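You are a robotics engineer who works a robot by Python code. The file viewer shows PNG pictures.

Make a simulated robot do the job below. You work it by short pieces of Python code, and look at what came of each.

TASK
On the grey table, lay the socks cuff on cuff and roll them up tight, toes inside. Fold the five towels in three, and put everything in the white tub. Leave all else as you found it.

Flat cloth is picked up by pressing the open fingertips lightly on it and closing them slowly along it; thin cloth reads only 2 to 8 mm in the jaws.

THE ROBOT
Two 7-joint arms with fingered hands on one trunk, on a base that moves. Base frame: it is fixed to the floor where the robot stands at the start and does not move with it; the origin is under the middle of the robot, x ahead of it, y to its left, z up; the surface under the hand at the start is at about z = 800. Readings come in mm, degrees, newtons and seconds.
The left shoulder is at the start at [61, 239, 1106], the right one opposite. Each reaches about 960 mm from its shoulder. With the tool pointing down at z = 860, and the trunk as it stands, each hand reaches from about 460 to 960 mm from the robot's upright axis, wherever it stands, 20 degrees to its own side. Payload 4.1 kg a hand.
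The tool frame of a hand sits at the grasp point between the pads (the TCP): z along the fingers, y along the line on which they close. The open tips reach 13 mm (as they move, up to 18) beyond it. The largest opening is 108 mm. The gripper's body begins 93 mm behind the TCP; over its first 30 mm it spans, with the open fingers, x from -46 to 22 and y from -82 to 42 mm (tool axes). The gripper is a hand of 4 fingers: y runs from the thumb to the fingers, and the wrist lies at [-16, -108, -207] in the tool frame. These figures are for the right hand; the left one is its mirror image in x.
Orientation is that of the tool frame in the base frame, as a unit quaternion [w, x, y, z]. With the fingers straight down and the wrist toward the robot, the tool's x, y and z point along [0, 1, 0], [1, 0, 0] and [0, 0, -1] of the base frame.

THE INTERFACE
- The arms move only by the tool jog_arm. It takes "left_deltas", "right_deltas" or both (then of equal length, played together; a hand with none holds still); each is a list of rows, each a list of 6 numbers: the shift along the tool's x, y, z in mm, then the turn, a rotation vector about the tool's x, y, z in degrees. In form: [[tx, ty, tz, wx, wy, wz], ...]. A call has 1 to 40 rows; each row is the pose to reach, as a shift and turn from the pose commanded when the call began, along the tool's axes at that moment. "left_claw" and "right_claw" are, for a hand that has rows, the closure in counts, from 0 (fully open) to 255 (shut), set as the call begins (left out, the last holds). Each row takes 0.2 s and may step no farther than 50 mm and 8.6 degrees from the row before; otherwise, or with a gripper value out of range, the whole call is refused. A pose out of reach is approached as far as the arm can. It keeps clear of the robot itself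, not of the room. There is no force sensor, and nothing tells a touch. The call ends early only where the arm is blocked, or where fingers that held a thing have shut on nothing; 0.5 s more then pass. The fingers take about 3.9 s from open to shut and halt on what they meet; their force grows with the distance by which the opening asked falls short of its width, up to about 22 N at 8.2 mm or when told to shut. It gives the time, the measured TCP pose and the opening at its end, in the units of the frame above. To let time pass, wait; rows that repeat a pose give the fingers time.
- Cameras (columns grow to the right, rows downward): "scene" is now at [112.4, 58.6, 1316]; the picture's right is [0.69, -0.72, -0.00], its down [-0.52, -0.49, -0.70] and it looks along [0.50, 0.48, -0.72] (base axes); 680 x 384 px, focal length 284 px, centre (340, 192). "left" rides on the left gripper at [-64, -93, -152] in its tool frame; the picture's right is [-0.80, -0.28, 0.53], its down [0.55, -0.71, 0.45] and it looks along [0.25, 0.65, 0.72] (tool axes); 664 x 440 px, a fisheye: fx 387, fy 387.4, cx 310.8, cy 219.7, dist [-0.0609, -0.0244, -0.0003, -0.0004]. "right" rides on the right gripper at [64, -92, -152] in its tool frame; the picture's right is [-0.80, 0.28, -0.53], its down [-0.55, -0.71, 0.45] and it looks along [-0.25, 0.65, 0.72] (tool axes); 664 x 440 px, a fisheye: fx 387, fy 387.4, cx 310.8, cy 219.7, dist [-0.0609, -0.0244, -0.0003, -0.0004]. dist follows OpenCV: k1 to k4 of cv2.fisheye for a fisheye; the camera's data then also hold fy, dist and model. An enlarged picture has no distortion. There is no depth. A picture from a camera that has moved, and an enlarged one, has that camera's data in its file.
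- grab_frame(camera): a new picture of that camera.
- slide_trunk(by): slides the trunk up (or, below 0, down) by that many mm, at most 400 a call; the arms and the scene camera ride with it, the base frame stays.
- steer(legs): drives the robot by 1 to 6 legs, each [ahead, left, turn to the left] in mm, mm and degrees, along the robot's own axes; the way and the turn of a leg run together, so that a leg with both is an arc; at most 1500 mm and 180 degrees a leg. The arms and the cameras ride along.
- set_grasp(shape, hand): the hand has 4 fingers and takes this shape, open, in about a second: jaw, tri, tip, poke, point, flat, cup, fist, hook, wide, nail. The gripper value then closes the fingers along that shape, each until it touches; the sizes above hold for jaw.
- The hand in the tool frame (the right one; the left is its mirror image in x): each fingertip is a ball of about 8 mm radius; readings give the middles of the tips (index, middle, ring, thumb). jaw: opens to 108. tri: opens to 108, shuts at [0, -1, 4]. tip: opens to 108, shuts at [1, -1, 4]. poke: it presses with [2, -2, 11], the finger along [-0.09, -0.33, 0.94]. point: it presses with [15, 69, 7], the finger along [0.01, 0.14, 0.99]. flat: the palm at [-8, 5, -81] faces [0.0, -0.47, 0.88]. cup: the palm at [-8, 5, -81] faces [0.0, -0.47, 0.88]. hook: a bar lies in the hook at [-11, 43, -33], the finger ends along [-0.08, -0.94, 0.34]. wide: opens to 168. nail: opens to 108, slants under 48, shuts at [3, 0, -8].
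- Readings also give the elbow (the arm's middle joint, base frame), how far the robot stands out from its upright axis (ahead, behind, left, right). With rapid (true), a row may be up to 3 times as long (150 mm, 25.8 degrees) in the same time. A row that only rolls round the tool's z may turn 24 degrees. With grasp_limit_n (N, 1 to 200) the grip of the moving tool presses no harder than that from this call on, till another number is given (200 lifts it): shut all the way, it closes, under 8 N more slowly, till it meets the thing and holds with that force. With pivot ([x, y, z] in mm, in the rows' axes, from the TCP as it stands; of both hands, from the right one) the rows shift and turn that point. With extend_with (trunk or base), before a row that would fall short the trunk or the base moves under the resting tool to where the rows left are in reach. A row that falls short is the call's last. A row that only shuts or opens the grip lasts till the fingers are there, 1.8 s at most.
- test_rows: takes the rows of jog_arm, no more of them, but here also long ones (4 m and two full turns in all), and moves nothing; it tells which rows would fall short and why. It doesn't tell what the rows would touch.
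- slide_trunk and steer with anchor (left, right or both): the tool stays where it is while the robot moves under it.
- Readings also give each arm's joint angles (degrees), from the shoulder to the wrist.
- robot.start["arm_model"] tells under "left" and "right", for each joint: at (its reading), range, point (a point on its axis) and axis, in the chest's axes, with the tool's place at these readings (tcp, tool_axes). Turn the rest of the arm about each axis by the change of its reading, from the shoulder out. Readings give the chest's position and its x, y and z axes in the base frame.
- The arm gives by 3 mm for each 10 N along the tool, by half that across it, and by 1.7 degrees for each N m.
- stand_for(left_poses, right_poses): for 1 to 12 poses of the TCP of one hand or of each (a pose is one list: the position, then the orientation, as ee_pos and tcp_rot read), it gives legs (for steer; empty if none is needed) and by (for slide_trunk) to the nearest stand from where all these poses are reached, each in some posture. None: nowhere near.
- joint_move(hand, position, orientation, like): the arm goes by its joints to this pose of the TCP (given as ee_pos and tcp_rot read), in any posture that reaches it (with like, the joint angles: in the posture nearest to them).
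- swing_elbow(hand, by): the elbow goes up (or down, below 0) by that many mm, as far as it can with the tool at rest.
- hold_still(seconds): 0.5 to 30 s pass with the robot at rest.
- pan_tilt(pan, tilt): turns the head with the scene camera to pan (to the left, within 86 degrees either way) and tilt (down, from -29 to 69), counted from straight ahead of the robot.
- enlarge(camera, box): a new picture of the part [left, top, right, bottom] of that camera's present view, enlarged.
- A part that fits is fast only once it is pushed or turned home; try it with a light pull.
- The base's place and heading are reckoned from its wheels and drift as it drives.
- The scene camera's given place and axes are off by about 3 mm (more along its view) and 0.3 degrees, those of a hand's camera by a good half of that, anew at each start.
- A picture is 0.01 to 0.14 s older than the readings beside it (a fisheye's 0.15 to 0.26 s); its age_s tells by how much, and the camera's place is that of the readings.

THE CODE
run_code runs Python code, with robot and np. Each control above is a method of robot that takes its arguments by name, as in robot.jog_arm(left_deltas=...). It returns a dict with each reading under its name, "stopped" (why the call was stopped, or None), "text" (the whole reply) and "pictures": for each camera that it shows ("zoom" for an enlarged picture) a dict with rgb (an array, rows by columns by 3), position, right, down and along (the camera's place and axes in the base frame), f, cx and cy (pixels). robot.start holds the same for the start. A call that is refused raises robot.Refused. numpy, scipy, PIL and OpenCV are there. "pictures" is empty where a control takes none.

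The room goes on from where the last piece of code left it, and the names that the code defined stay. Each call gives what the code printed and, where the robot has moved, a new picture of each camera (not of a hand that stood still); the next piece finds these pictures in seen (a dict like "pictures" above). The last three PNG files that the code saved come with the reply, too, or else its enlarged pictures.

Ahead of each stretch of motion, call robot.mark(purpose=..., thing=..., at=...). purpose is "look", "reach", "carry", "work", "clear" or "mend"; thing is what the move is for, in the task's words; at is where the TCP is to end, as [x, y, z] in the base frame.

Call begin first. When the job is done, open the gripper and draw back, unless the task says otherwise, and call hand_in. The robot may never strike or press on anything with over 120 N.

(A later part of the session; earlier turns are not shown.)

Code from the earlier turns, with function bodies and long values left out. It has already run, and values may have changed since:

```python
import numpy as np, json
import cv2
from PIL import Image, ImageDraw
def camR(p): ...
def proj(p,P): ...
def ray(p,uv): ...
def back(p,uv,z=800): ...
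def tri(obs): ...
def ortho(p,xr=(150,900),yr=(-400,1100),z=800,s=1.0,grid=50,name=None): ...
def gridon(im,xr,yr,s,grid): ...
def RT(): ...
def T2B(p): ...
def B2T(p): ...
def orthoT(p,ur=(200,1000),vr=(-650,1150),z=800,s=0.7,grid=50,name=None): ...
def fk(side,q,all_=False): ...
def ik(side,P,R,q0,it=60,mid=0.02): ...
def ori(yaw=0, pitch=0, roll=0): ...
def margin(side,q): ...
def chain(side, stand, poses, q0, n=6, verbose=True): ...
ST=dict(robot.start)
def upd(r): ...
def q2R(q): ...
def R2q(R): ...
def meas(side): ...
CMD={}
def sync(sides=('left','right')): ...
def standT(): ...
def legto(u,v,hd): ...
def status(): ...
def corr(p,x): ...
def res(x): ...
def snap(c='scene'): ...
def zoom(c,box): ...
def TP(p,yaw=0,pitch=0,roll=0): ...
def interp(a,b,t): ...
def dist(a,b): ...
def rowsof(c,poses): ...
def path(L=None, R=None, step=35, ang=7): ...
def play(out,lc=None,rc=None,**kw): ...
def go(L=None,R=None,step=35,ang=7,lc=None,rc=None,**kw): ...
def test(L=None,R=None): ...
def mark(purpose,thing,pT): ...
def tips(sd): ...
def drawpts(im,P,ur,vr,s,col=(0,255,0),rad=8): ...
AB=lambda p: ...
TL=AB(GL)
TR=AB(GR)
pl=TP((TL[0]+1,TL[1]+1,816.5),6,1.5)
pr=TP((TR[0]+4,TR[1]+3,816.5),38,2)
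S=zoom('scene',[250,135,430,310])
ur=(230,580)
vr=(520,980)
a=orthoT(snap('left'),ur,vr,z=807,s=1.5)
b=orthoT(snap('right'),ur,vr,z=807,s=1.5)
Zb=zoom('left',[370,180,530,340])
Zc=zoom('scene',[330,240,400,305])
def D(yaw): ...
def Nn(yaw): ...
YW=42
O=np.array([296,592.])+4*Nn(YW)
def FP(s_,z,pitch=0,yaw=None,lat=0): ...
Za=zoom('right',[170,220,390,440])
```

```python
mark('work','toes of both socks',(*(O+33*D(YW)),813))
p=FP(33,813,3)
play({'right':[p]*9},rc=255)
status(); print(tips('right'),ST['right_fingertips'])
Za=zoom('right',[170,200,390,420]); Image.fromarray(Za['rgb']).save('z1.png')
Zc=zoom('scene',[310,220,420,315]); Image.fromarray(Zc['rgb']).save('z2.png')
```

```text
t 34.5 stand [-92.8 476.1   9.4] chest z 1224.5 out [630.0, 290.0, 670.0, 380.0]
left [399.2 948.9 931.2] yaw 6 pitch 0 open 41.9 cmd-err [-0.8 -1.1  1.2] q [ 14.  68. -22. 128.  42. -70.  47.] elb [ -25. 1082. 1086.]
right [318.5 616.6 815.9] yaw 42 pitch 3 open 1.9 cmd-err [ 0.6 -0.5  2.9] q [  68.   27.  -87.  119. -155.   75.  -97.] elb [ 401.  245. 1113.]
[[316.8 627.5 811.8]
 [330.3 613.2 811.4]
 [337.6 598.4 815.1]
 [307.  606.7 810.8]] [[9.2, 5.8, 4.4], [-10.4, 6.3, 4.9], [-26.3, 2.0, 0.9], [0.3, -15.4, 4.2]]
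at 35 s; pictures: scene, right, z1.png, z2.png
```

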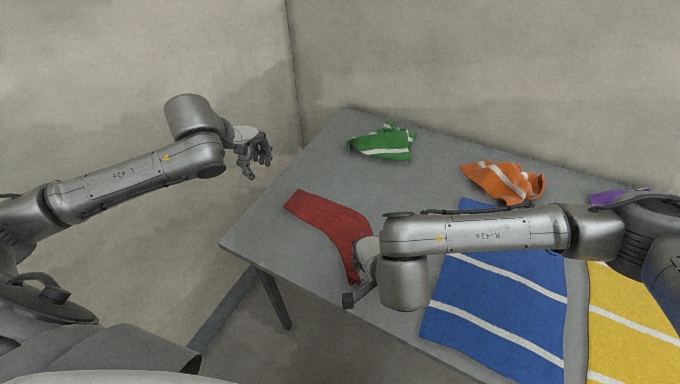

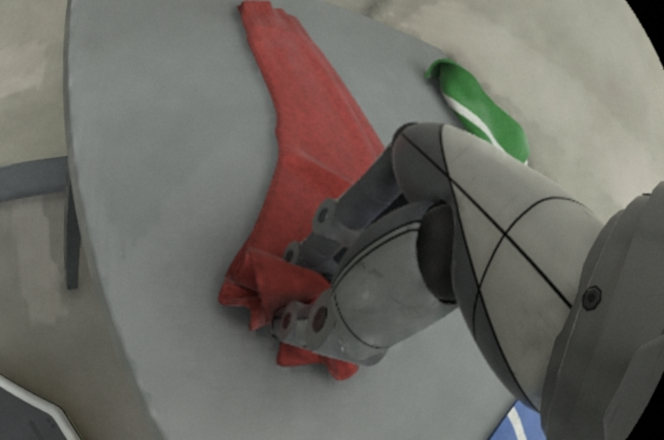

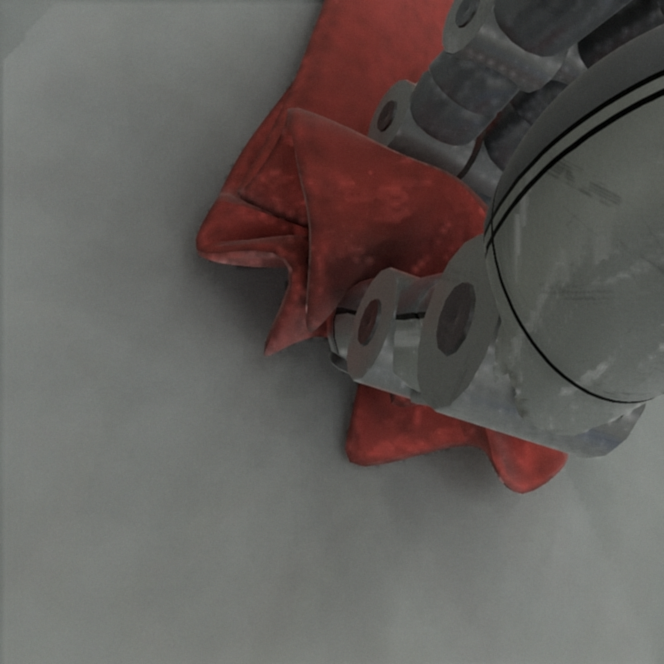

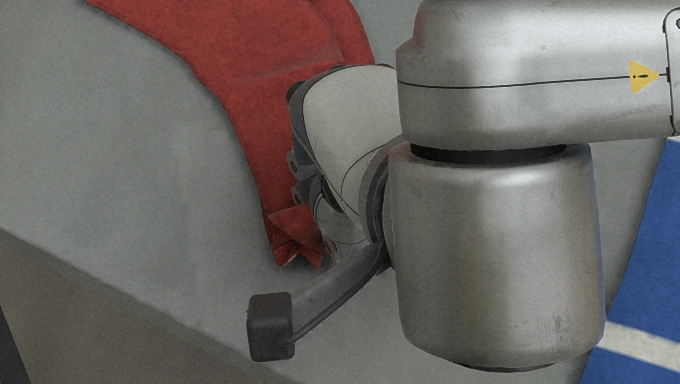

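```python
mark('work','socks, first turn of the roll',(*(O+82*D(YW)),828))
go(R=[FP(40,832,-5),FP(58,848,-25),FP(76,843,-45),FP(84,830,-55)],step=12,ang=6)
status(); print(tips('right'),ST['right_fingertips'])
Za=zoom('right',[150,170,400,420]); Image.fromarray(Za['rgb']).save('z1.png')
Zc=zoom('scene',[300,200,420,315]); Image.fromarray(Zc['rgb']).save('z2.png')
```

```text
t 38.1 stand [-92.8 476.1   9.4] chest z 1224.4 out [680.0, 290.0, 670.0, 310.0]
left [399.4 949.2 931.1] yaw 6 pitch 0 open 41.9 cmd-err [-0.6 -0.8  1.1] q [ 14.  68. -22. 128.  42. -70.  47.] elb [ -25. 1082. 1086.]
right [355.9 650.4 830.6] yaw 42 pitch -55 open 0.0 cmd-err [ 0.1 -0.8  0.6] q [  76.    6.  -84.   54.  -90.   89. -150.] elb [ 381.  393. 1128.]
[[348.3 656.5 823.2]
 [362.4 642.9 822.8]
 [373.8 630.9 829. ]
 [348.5 645.3 835.8]] [[9.6, 5.1, 5.5], [-9.9, 6.3, 4.6], [-26.5, 1.5, 0.7], [1.1, -9.3, 4.3]]
at 38 s; pictures: scene, right, z1.png, z2.png
```

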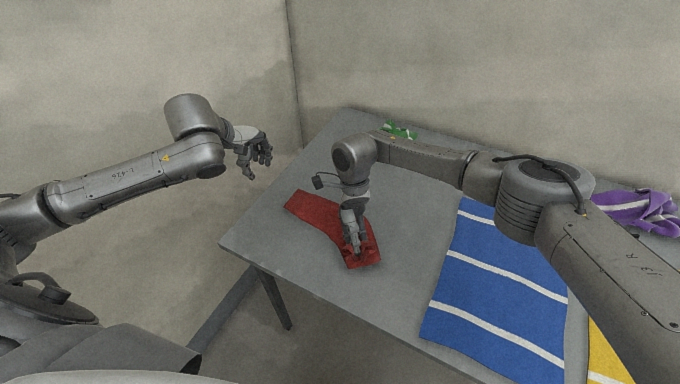

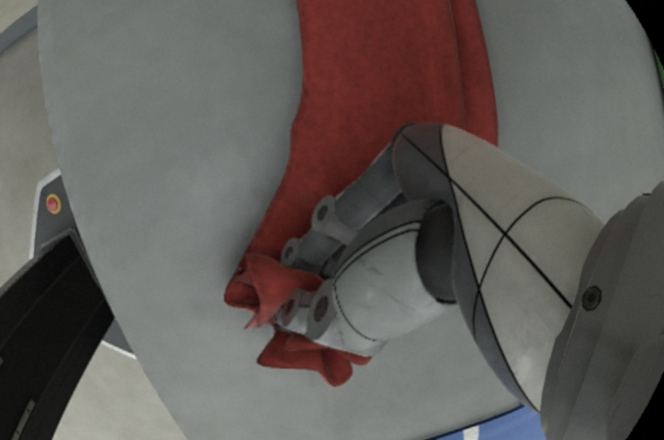

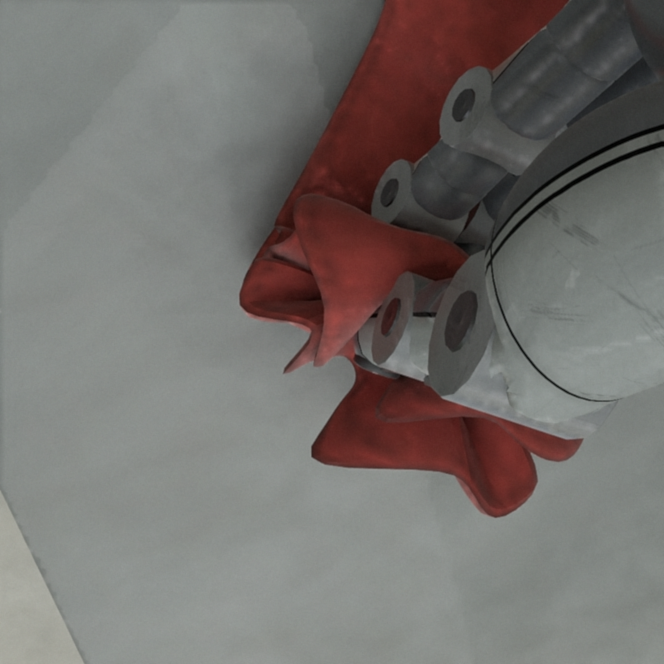

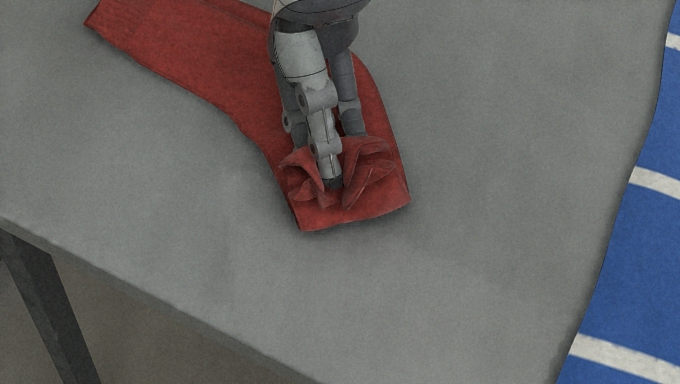

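```python
Zc=zoom('scene',[335,232,395,275]); Image.fromarray(Zc['rgb']).save('z2.png')
def SL(p): 
    q=B2T(p); return np.array([(q[:2]-O)@D(YW),(q[:2]-O)@Nn(YW),q[2]])
S=zoom('scene',[300,200,420,315])
for uv in [(303,231),(410,203)]: print(SL(back(S,uv,808)))
orthoT(S,ur=(230,530),vr=(520,820),z=808,s=2,name='o1.png');
```

```text
[ 52.5  26.2 808. ]
[ 54.  -54.4 808. ]
at 38 s; pictures: z2.png, o1.png
```

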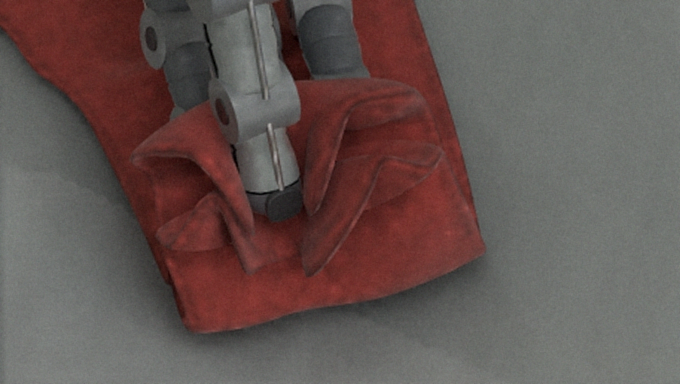

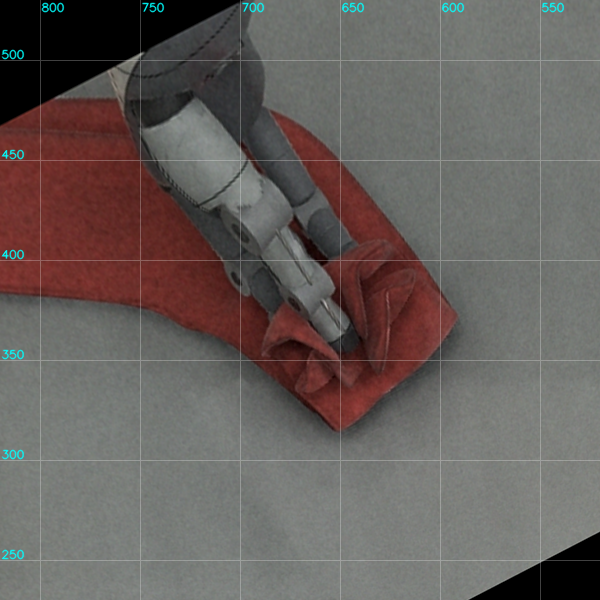

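```python
mark('work','socks, first turn of the roll',(*(O+135*D(YW)),865))
go(R=[FP(88,828,-55)],step=8)
play({'right':[FP(88,829,-55),FP(88,831,-55),FP(88,833,-55),FP(88,835,-55),FP(88,836,-55)]},rc=210)
go(R=[FP(112,842,-55),FP(140,868,-50)],step=9)
status()
Za=zoom('right',[130,190,380,440]); Image.fromarray(Za['rgb']).save('z1.png')
Zc=zoom('scene',[320,222,410,290]); Image.fromarray(Zc['rgb']).save('z2.png')
```

```text
t 43.5 stand [-92.9 476.1   9.4] chest z 1224.4 out [710.0, 290.0, 670.0, 310.0]
left [399.3 949.  931.1] yaw 6 pitch 0 open 41.9 cmd-err [-0.7 -1.   1.1] q [ 14.  68. -22. 128.  42. -70.  47.] elb [ -25. 1082. 1086.]
right [396.7 687.8 868.8] yaw 42 pitch -50 open 20.7 cmd-err [-0.7 -0.8  0.8] q [  81.    3.  -81.   46.  -89.   89. -155.] elb [ 378.  421. 1158.]
at 44 s; pictures: scene, right, z1.png, z2.png
```

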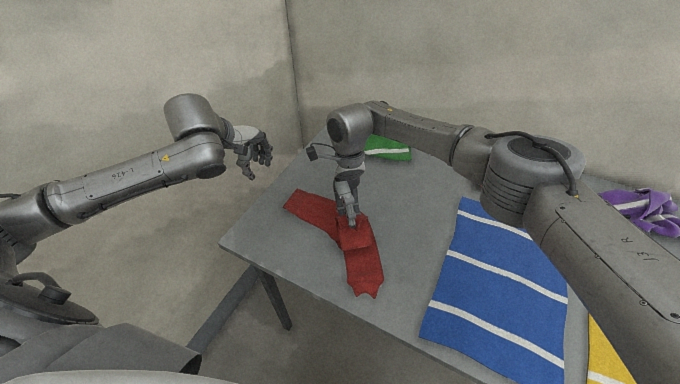

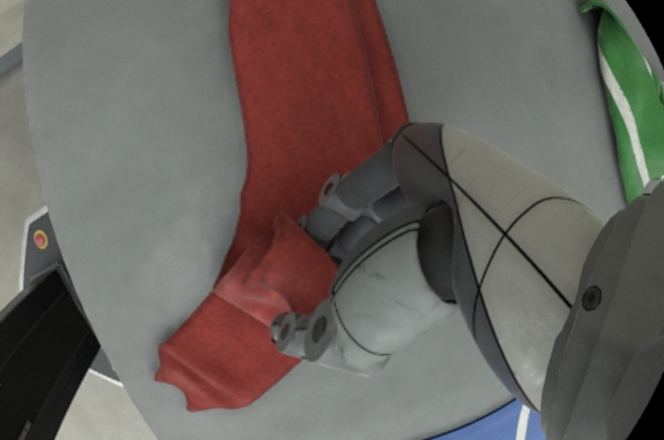

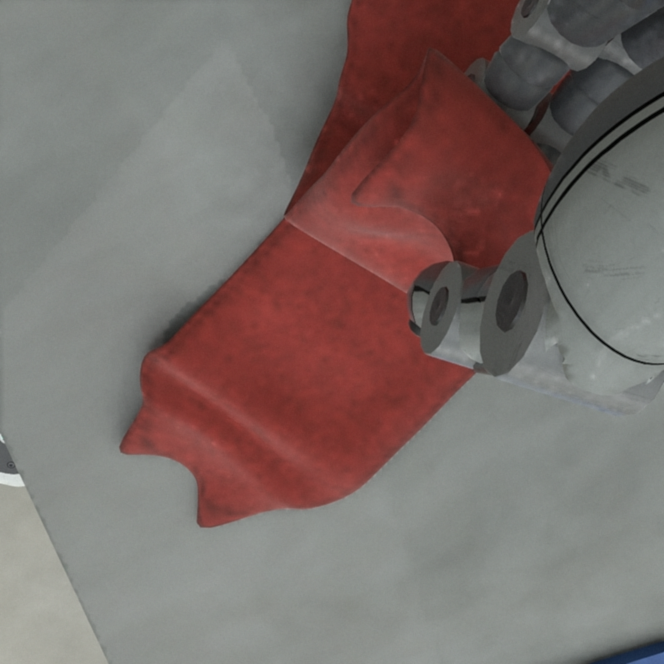

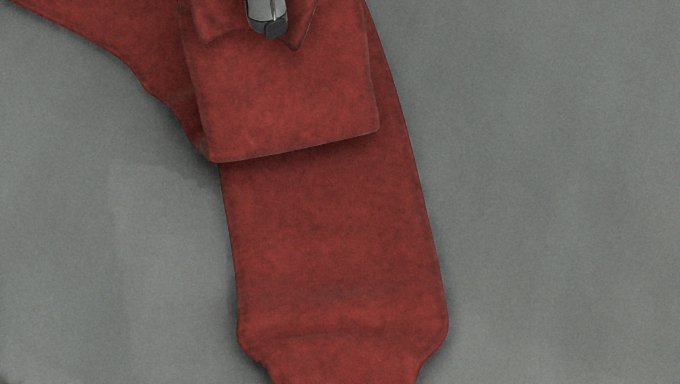

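```python
S=zoom('scene',[310,195,420,305]); R_=snap('right')
def orthoF(p,sr=(-60,240),lr=(-110,110),z=805,s=2.5,yaw=None,org=None,grid=20):
    yaw=YW if yaw is None else yaw; org=O if org is None else org
    xs=np.arange(sr[1],sr[0],-1/s); ys=np.arange(lr[1],lr[0],-1/s); X,Y=np.meshgrid(xs,ys,indexing='ij')
    P=org+X[...,None]*D(yaw)+Y[...,None]*Nn(yaw)
    uv=proj(p,T2B(np.dstack([P,np.full_like(X,z)]))).astype(np.float32)
    im=cv2.remap(np.ascontiguousarray(p['rgb']),uv[...,0],uv[...,1],cv2.INTER_CUBIC)
    return gridon(im,sr,lr,s,grid)
def save(n,*ims):
    h=max(i.shape[0] for i in ims); Image.fromarray(np.hstack([np.pad(i,((0,h-i.shape[0]),(0,0),(0,0))) for i in ims])).save(n)
save('o1.png',orthoF(S),orthoF(R_))
Zl=zoom('scene',[340,265,400,305]); save('z1.png',Zl['rgb'])
test(L=[TP((*(O+75*D(YW)+60*Nn(YW)),880),YW-90,40),TP((*(O+75*D(YW)+15*Nn(YW)),825),YW-90,40)]);
```

```text
every row is in reach
left fingertips at the last pose, as now bent (base frame): [[160.0, 703.0, 841.0], [170.0, 719.0, 841.0], [177.0, 735.0, 844.0], [129.0, 736.0, 807.0]]
at 44 s; pictures: scene, o1.png, z1.png
```

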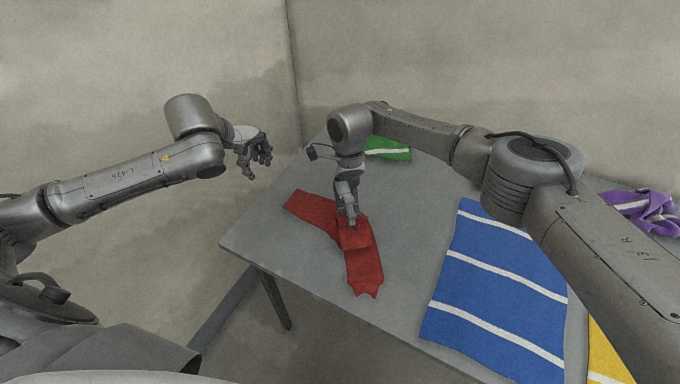

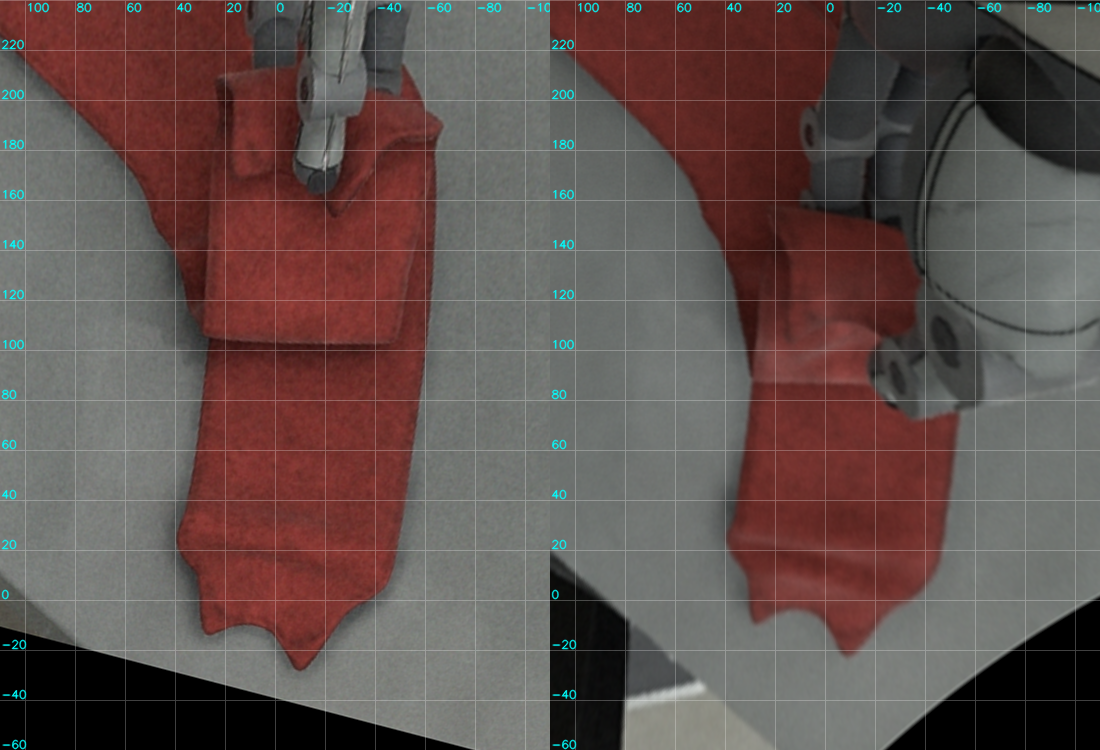

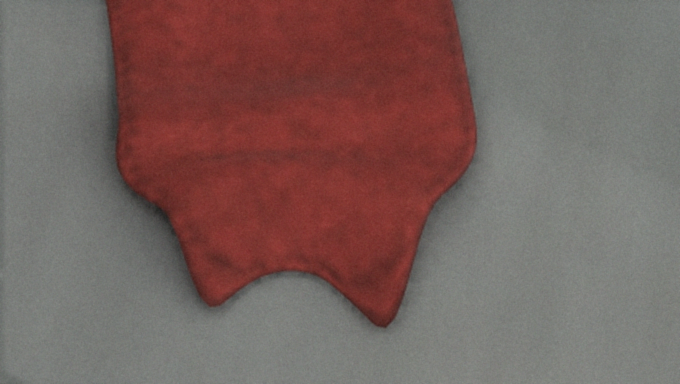

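```python
O=O-7*D(YW)+8*Nn(YW); YW=36
def LP(s_,lat,z,pitch=40,dy=0): return TP((*(O+s_*D(YW)+lat*Nn(YW)),z),YW-90+dy,pitch)
mark('mend','upper sock toe',(*(O+50*D(YW)),818))
play({'right':[CMD['right']]*4},rc=255)
print(ST['right_opening'])
upd(robot.set_grasp(shape='poke',hand='left'))
go(L=[TP((380,900,925),-10,12),TP((340,830,910),-30,25),LP(70,120,880,38),LP(70,105,870,40)],
   R=[FP(112,872,-38,yaw=40),FP(72,856,-15,yaw=38),FP(52,832,0),FP(50,819,2)],step=[22,22,20,10],ang=6)
status(); print(ST['left_fingertips'])
Za=zoom('right',[150,200,390,440]); save('z1.png',Za['rgb'])
```

```text
0.0
t 52.0 stand [-92.9 476.1   9.4] chest z 1224.7 out [540.0, 290.0, 680.0, 350.0]
left [277.3 721.2 871.2] yaw -54 pitch 40 open 0.0 cmd-err [-0.4 -1.1  1.2] q [  4.  76. -56. 133.  39.  10.   2.] elb [ -85. 1090. 1110.]
right [322.6 624.6 820.4] yaw 36 pitch 2 open 0.0 cmd-err [-0.7 -1.   1.4] q [  73.   24.  -90.  117. -152.   78.  -88.] elb [ 408.  277. 1137.]
[[-3.5, 0.4, 2.8], [10.3, -3.4, -51.3], [26.8, -8.2, -58.5], [-5.9, -4.5, -43.5]]
at 52 s; pictures: scene, right, left, z1.png
```

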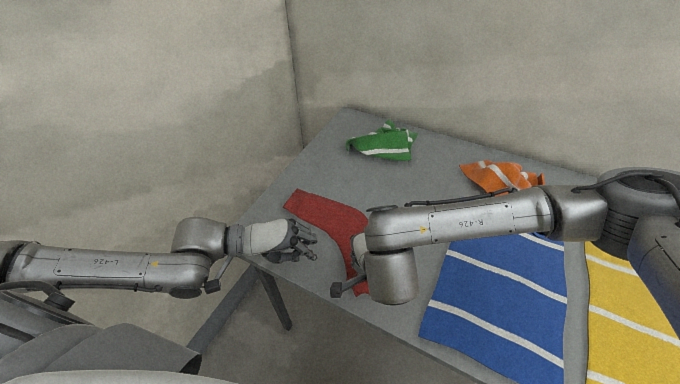

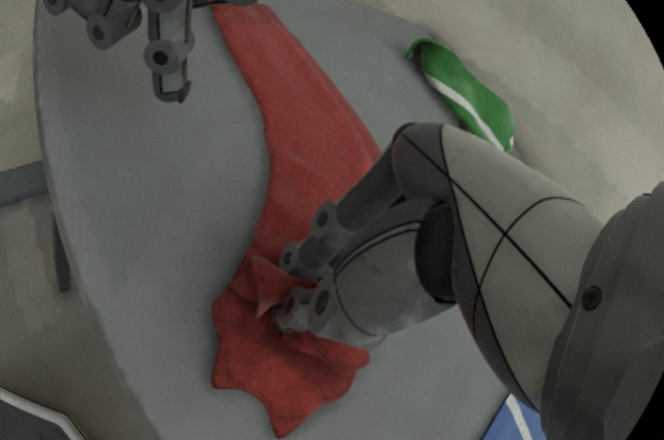

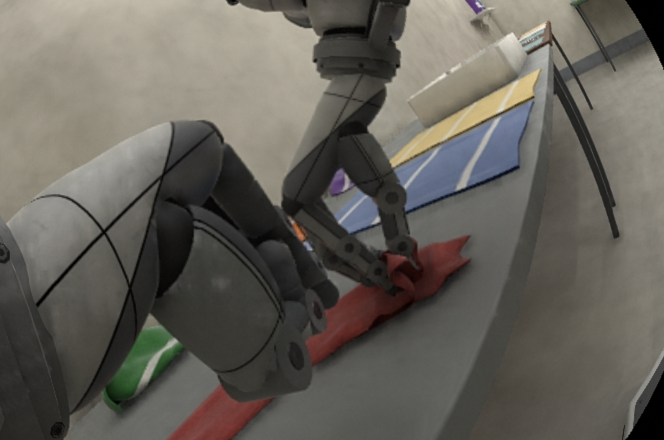

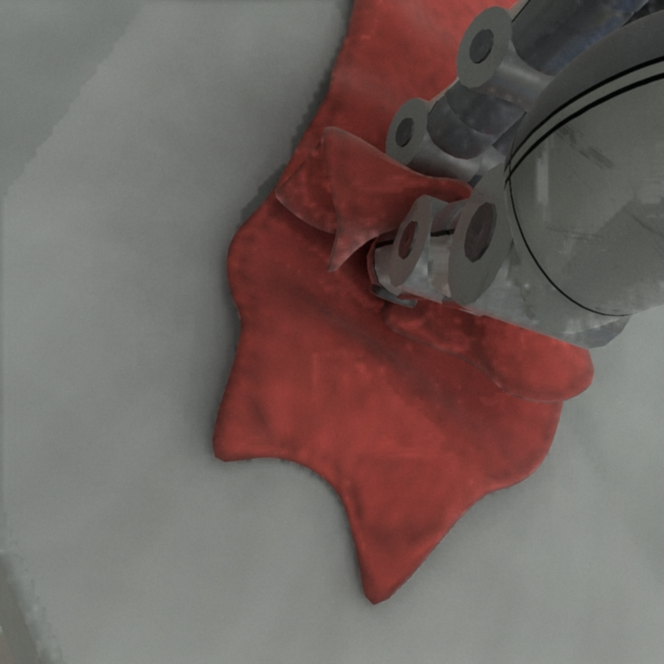

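```python
def zoomat(c,PT,half):
    p=snap(c); PB=T2B(PT); uv=proj(p,PB[None])[0]; r=half/np.linalg.norm(PB-p['position'])*p['f']
    H,W=p['rgb'].shape[:2]
    box=[max(0,uv[0]-r),max(0,uv[1]-r),min(W,uv[0]+r),min(H,uv[1]+r)]
    return zoom(c,box)
def sideF(p,sr,lat=30,zr=(780,900),s=4,yaw=None,org=None,grid=20):
    yaw=YW if yaw is None else yaw; org=O if org is None else org
    zs=np.arange(zr[1],zr[0],-1/s); ss=np.arange(sr[1],sr[0],-1/s); Z,Sx=np.meshgrid(zs,ss,indexing='ij')
    P=org+Sx[...,None]*D(yaw)+lat*Nn(yaw)
    uv=proj(p,T2B(np.dstack([P,Z]))).astype(np.float32)
    im=cv2.remap(np.ascontiguousarray(p['rgb']),uv[...,0],uv[...,1],cv2.INTER_CUBIC)
    im=np.clip((im/255.)**0.75*255,0,255).astype(np.uint8)
    return gridon(im,zr,sr,s,grid)
def side(sc,half=100,lat=35,name='side.png'):
    z=zoomat('left',(*(O+sc*D(YW)+lat*Nn(YW)),825),half)
    im=sideF(z,(sc-half,sc+half),lat=lat,s=5); save(name,im); return z
side(70);
```

```text
at 52 s; pictures: side.png
```

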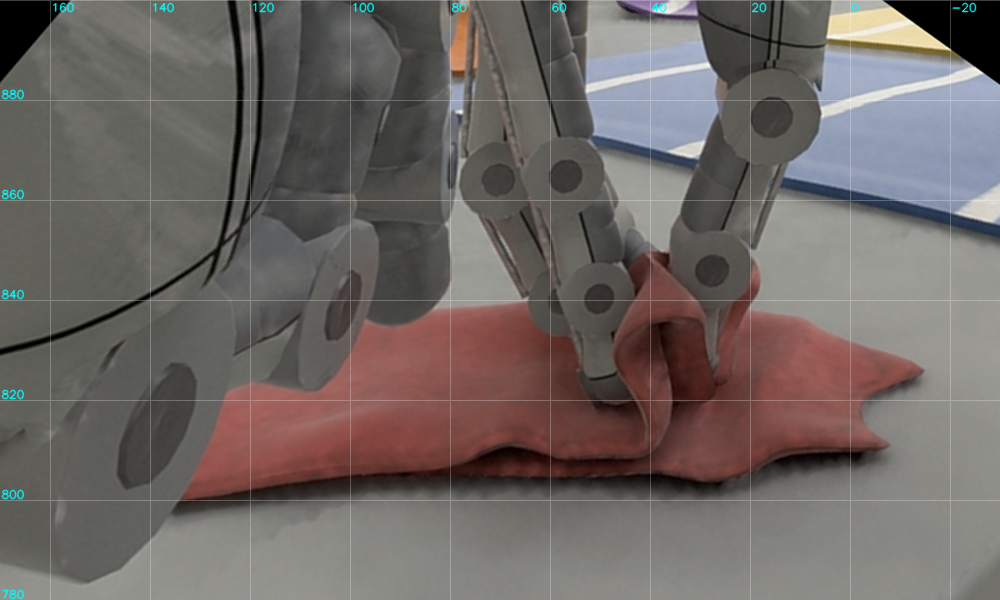

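```python
mark('mend','upper sock toe',(*(O+20*D(YW)),818))
go(R=[FP(43,819,2)],step=7)
play({'right':[FP(43-23*(i+1)/9,819,2) for i in range(9)]+[FP(20,819,2)]},rc=132)
status(); print(np.array([SL(T2B(t)) for t in tips('right')]))
side(60);
Za=zoom('right',[150,200,390,440]); save('z1.png',Za['rgb'])
```

```text
t 54.9 stand [-92.8 476.1   9.4] chest z 1224.7 out [540.0, 290.0, 680.0, 360.0]
left [277.1 721.3 871.3] yaw -54 pitch 40 open 0.0 cmd-err [-0.5 -1.1  1.3] q [  4.  76. -56. 133.  39.  10.   2.] elb [ -85. 1090. 1110.]
right [298.  606.5 819.7] yaw 36 pitch 2 open 52.0 cmd-err [-0.9 -1.5  0.7] q [  72.   24.  -91.  122. -154.   82.  -86.] elb [ 406.  273. 1130.]
[[ 52.1   8.2 816.7]
 [ 52.1 -10.6 816.8]
 [ 52.1 -28.6 819.7]
 [-16.6  -4.1 817. ]]
at 55 s; pictures: scene, right, side.png, z1.png
```

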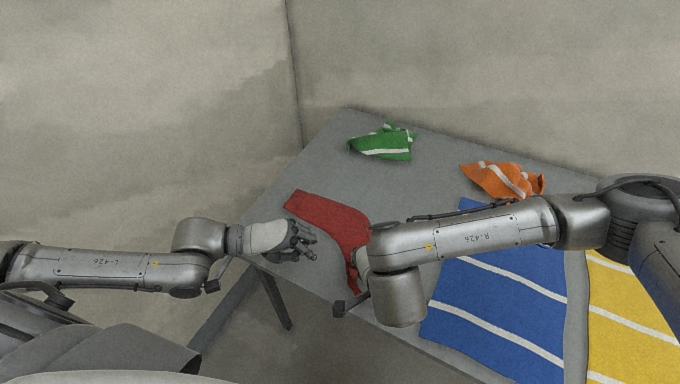

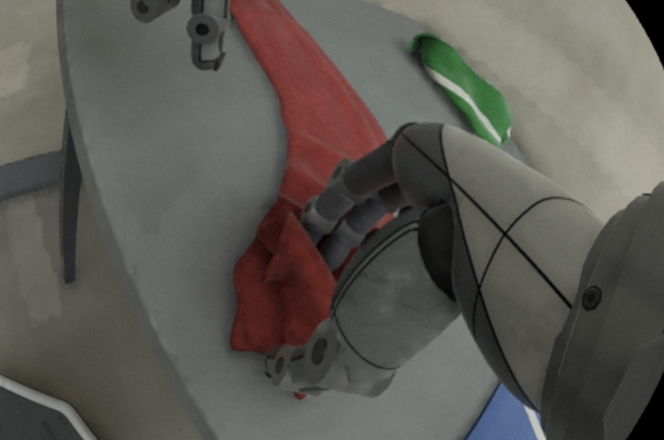

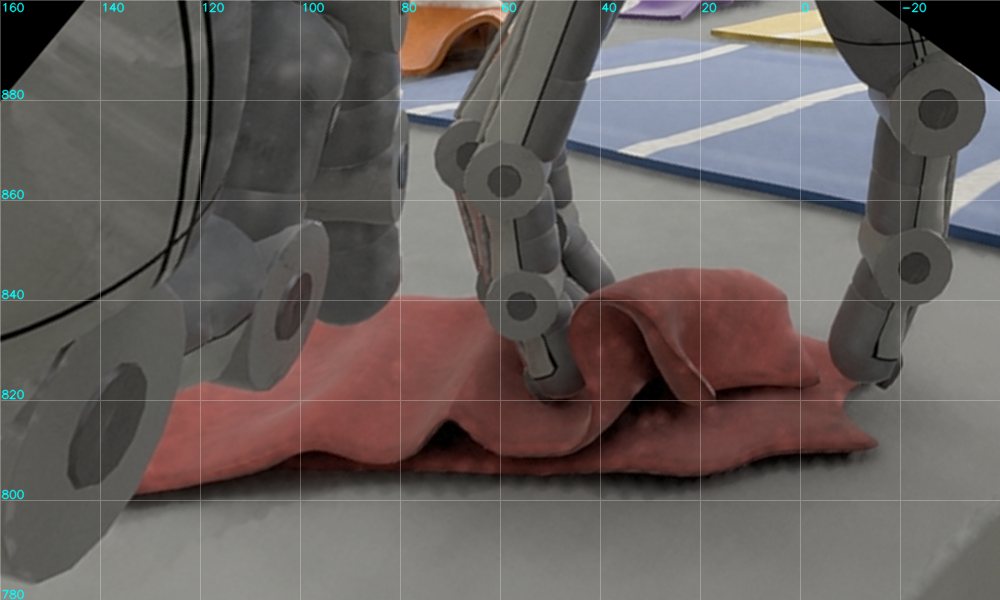

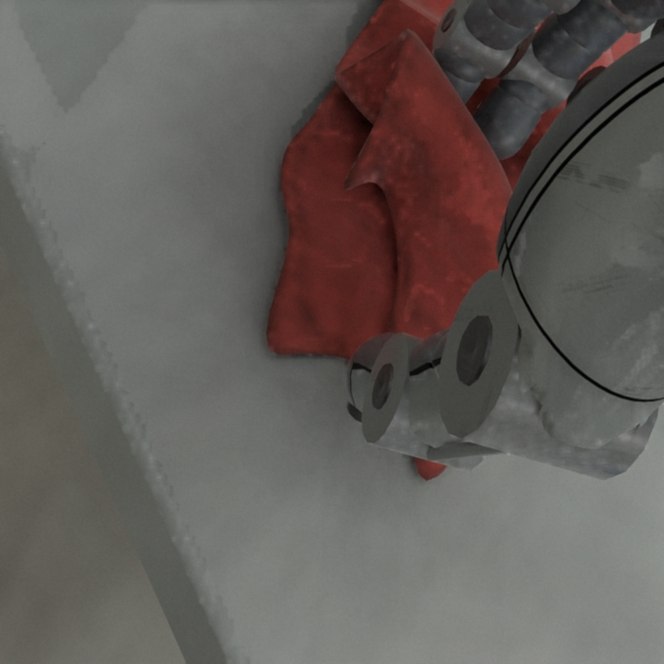

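```python
mark('work','toes of both socks',(*(O+46*D(YW)),813))
go(R=[FP(25,813,5.5)],step=5)
play({'right':[FP(25+21*(i+1)/9,813,5.5-2.5*(i+1)/9) for i in range(9)]+[FP(46,813,3)]*2},rc=255)
status(); print(np.array([SL(T2B(t)) for t in tips('right')]))
side(60);
Za=zoom('right',[150,200,390,440]); save('z1.png',Za['rgb'])
```

```text
t 58.4 stand [-92.9 476.1   9.4] chest z 1224.7 out [540.0, 290.0, 680.0, 350.0]
left [277.  721.3 871.3] yaw -54 pitch 40 open 0.0 cmd-err [-0.6 -1.   1.3] q [  4.  76. -56. 133.  39.  10.   2.] elb [ -85. 1090. 1110.]
right [319.5 622.6 816. ] yaw 36 pitch 3 open 0.0 cmd-err [-0.5 -0.7  3. ] q [  73.   24.  -91.  118. -154.   78.  -87.] elb [ 407.  276. 1133.]
[[ 49.8   8.6 812.2]
 [ 52.5 -10.3 810.8]
 [ 45.4 -27.2 815.4]
 [ 32.   -0.3 811.2]]
at 59 s; pictures: scene, right, side.png, z1.png
```

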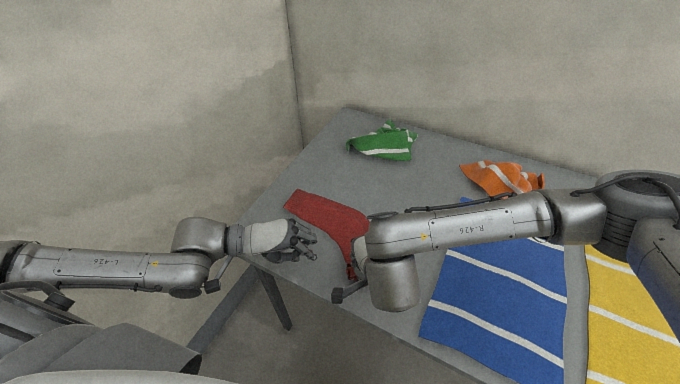

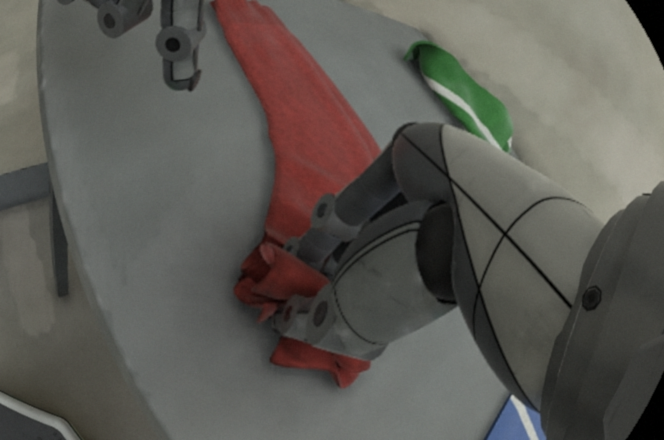

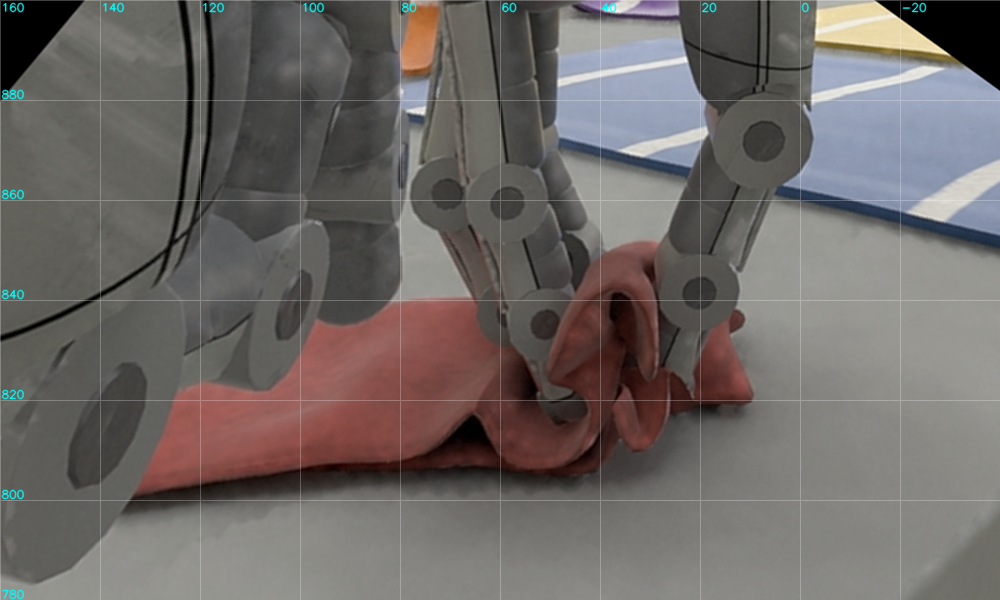

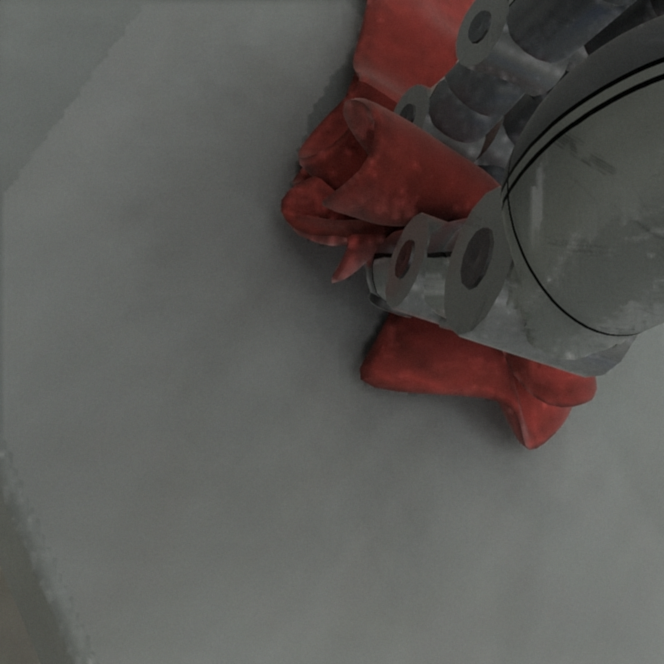

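```python
mark('work','socks, first turn of the roll',(*(O+88*D(YW)),826))
go(R=[FP(50,828,-5),FP(64,840,-25),FP(80,837,-48),FP(88,827,-62)],L=[LP(70,100,870),LP(72,85,868),LP(74,68,862),LP(75,52,856)],step=12,ang=6)
status(); print(np.array([SL(T2B(t)) for t in tips('right')]))
side(70);
Zc=zoomat('scene',(*(O+80*D(YW)),815),110); save('z1.png',Zc['rgb'])
```

```text
t 61.8 stand [-92.9 476.1   9.4] chest z 1224.7 out [700.0, 290.0, 660.0, 310.0]
left [312.5 681.7 857.7] yaw -54 pitch 40 open 0.0 cmd-err [-0.4 -0.7  1.7] q [  8.  66. -55. 131.  38.   1.   2.] elb [ -60. 1066. 1050.]
right [353.1 647.3 828.9] yaw 36 pitch -62 open 0.0 cmd-err [-0.9 -0.7  1.9] q [  76.    4.  -86.   46.  -84.   92. -150.] elb [ 374.  404. 1121.]
[[ 84.9   8.8 823. ]
 [ 85.5 -10.9 823.1]
 [ 86.4 -27.  828.5]
 [ 80.6   0.7 834.6]]
at 62 s; pictures: scene, right, left, side.png, z1.png
```

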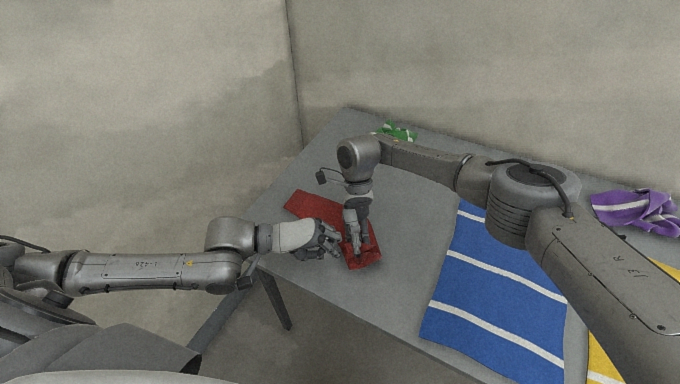

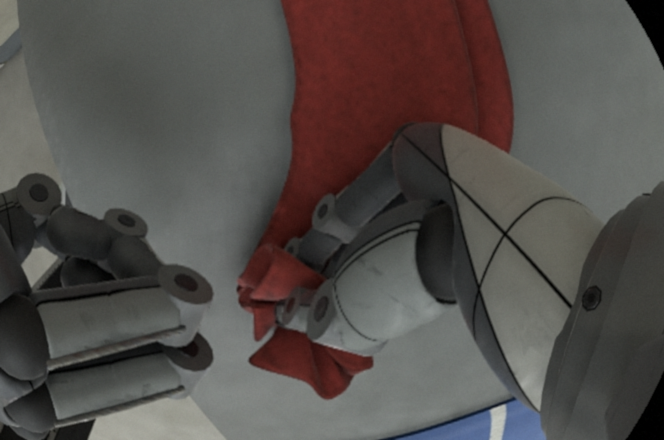

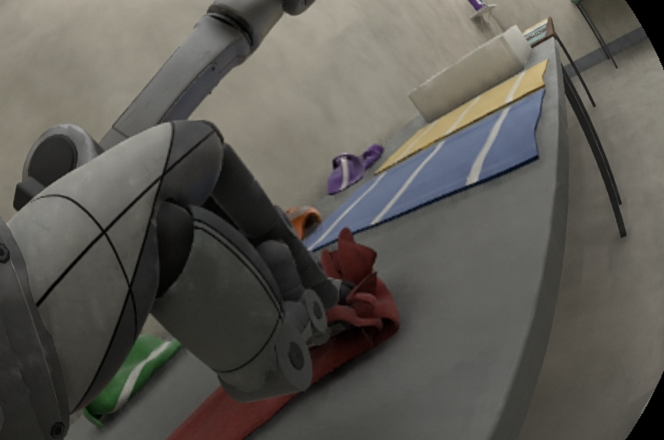

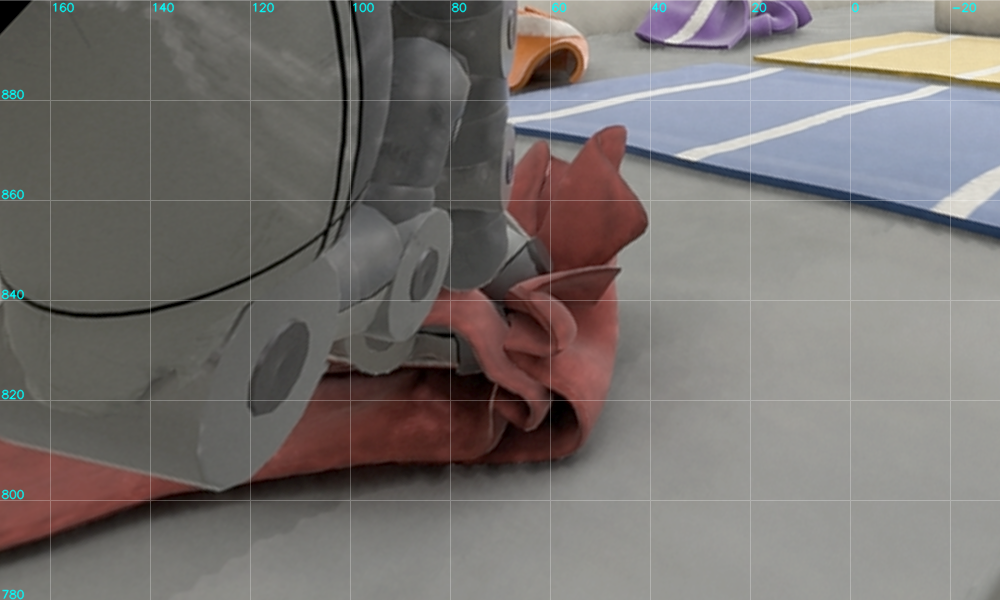

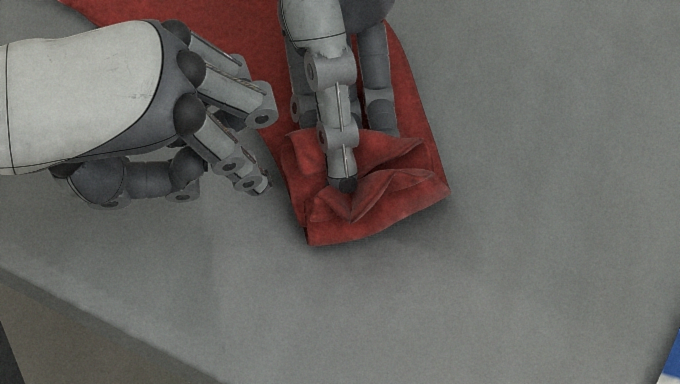

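```python
Zr_=zoom('right',[190,200,420,430])
def FT(sd): return np.array([SL(T2B(t)) for t in tips(sd)])
a=orthoF(Zc,(20,160),(-80,80),z=828,s=4); b=orthoF(Zr_,(20,160),(-80,80),z=828,s=4)
for im in(a,b): drawpts(im,np.r_[FT('right'),FT('left')[:1]],(20,160),(-80,80),4)
save('o1.png',a,b); print(FT('left'))
```

```text
[[ 70.8  49.5 855.8]
 [ 84.5  87.3 894.7]
 [100.9  95.7 897.2]
 [ 68.3  83.1 888.1]]
at 62 s; pictures: o1.png
```

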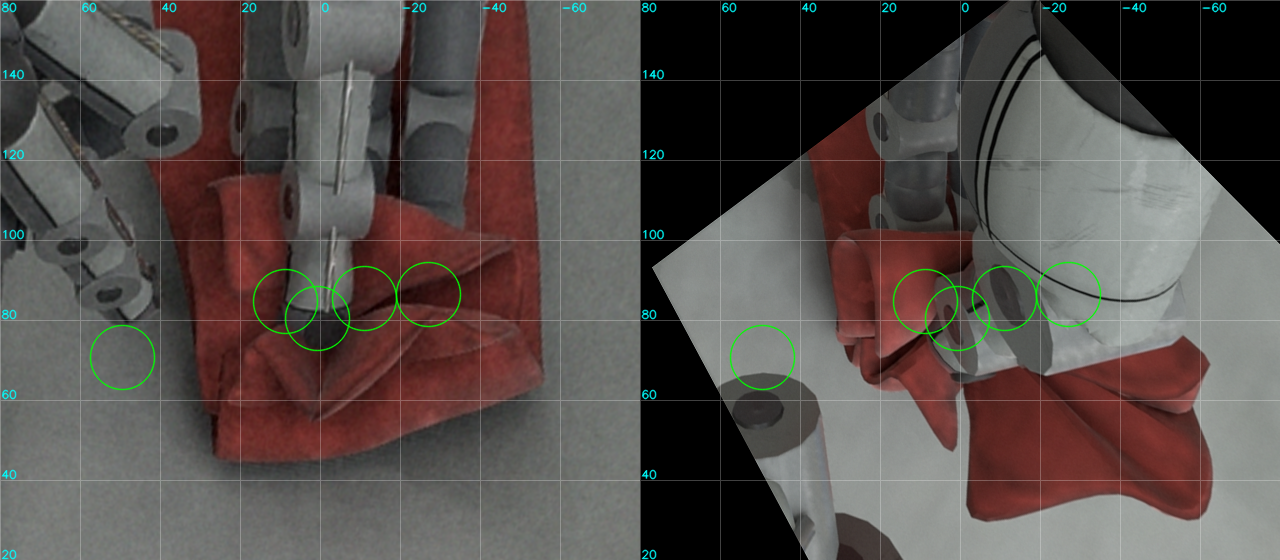

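```python
def LT(s_,lat,z,pitch=40,dy=0):
    # pose that puts the middle of the left fingertip here
    P,R=LP(s_,lat,z,pitch,dy); return (P-R@np.array([-3.5,0.4,2.8]),R)
mark('work','socks, hold the first turn',(*(O+65*D(YW)+18*Nn(YW)),822))
go(L=[LT(58,26,856),LT(62,19,842),LT(66,18,820)],step=[14,10,8])
print(FT('left')[0]); z=side(70,name='side0.png')
mark('work','socks, first turn of the roll',(*(O+135*D(YW)),865))
play({'right':[FP(88,827+2.6*(i+1),-62+1.5*(i+1)) for i in range(7)]},rc=180)
go(R=[FP(112,848,-48),FP(132,862,-40)],step=10)
status(); print(FT('right'))
side(70);
Zc=zoomat('scene',(*(O+80*D(YW)),815),110); save('z1.png',Zc['rgb'])
```

```text
[ 65.1  18.1 821.7]
t 67.8 stand [-92.9 476.1   9.4] chest z 1224.6 out [670.0, 290.0, 630.0, 310.0]
left [327.  652.9 823.3] yaw -54 pitch 40 open 0.0 cmd-err [-0.2 -0.5  1.4] q [  9.  58. -57. 126.  36.  -1.   0.] elb [ -46. 1041. 1008.]
right [388.6 673.3 863.5] yaw 36 pitch -40 open 30.8 cmd-err [-0.9 -0.6  1.5] q [  81.   12.  -83.   65.  -93.   79. -138.] elb [ 401.  366. 1171.]
[[146.2   8.2 844.7]
 [145.9  -9.2 845.7]
 [150.4 -26.6 847.9]
 [109.6  -1.5 876.6]]
at 68 s; pictures: scene, right, left, side0.png, side.png, z1.png
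```

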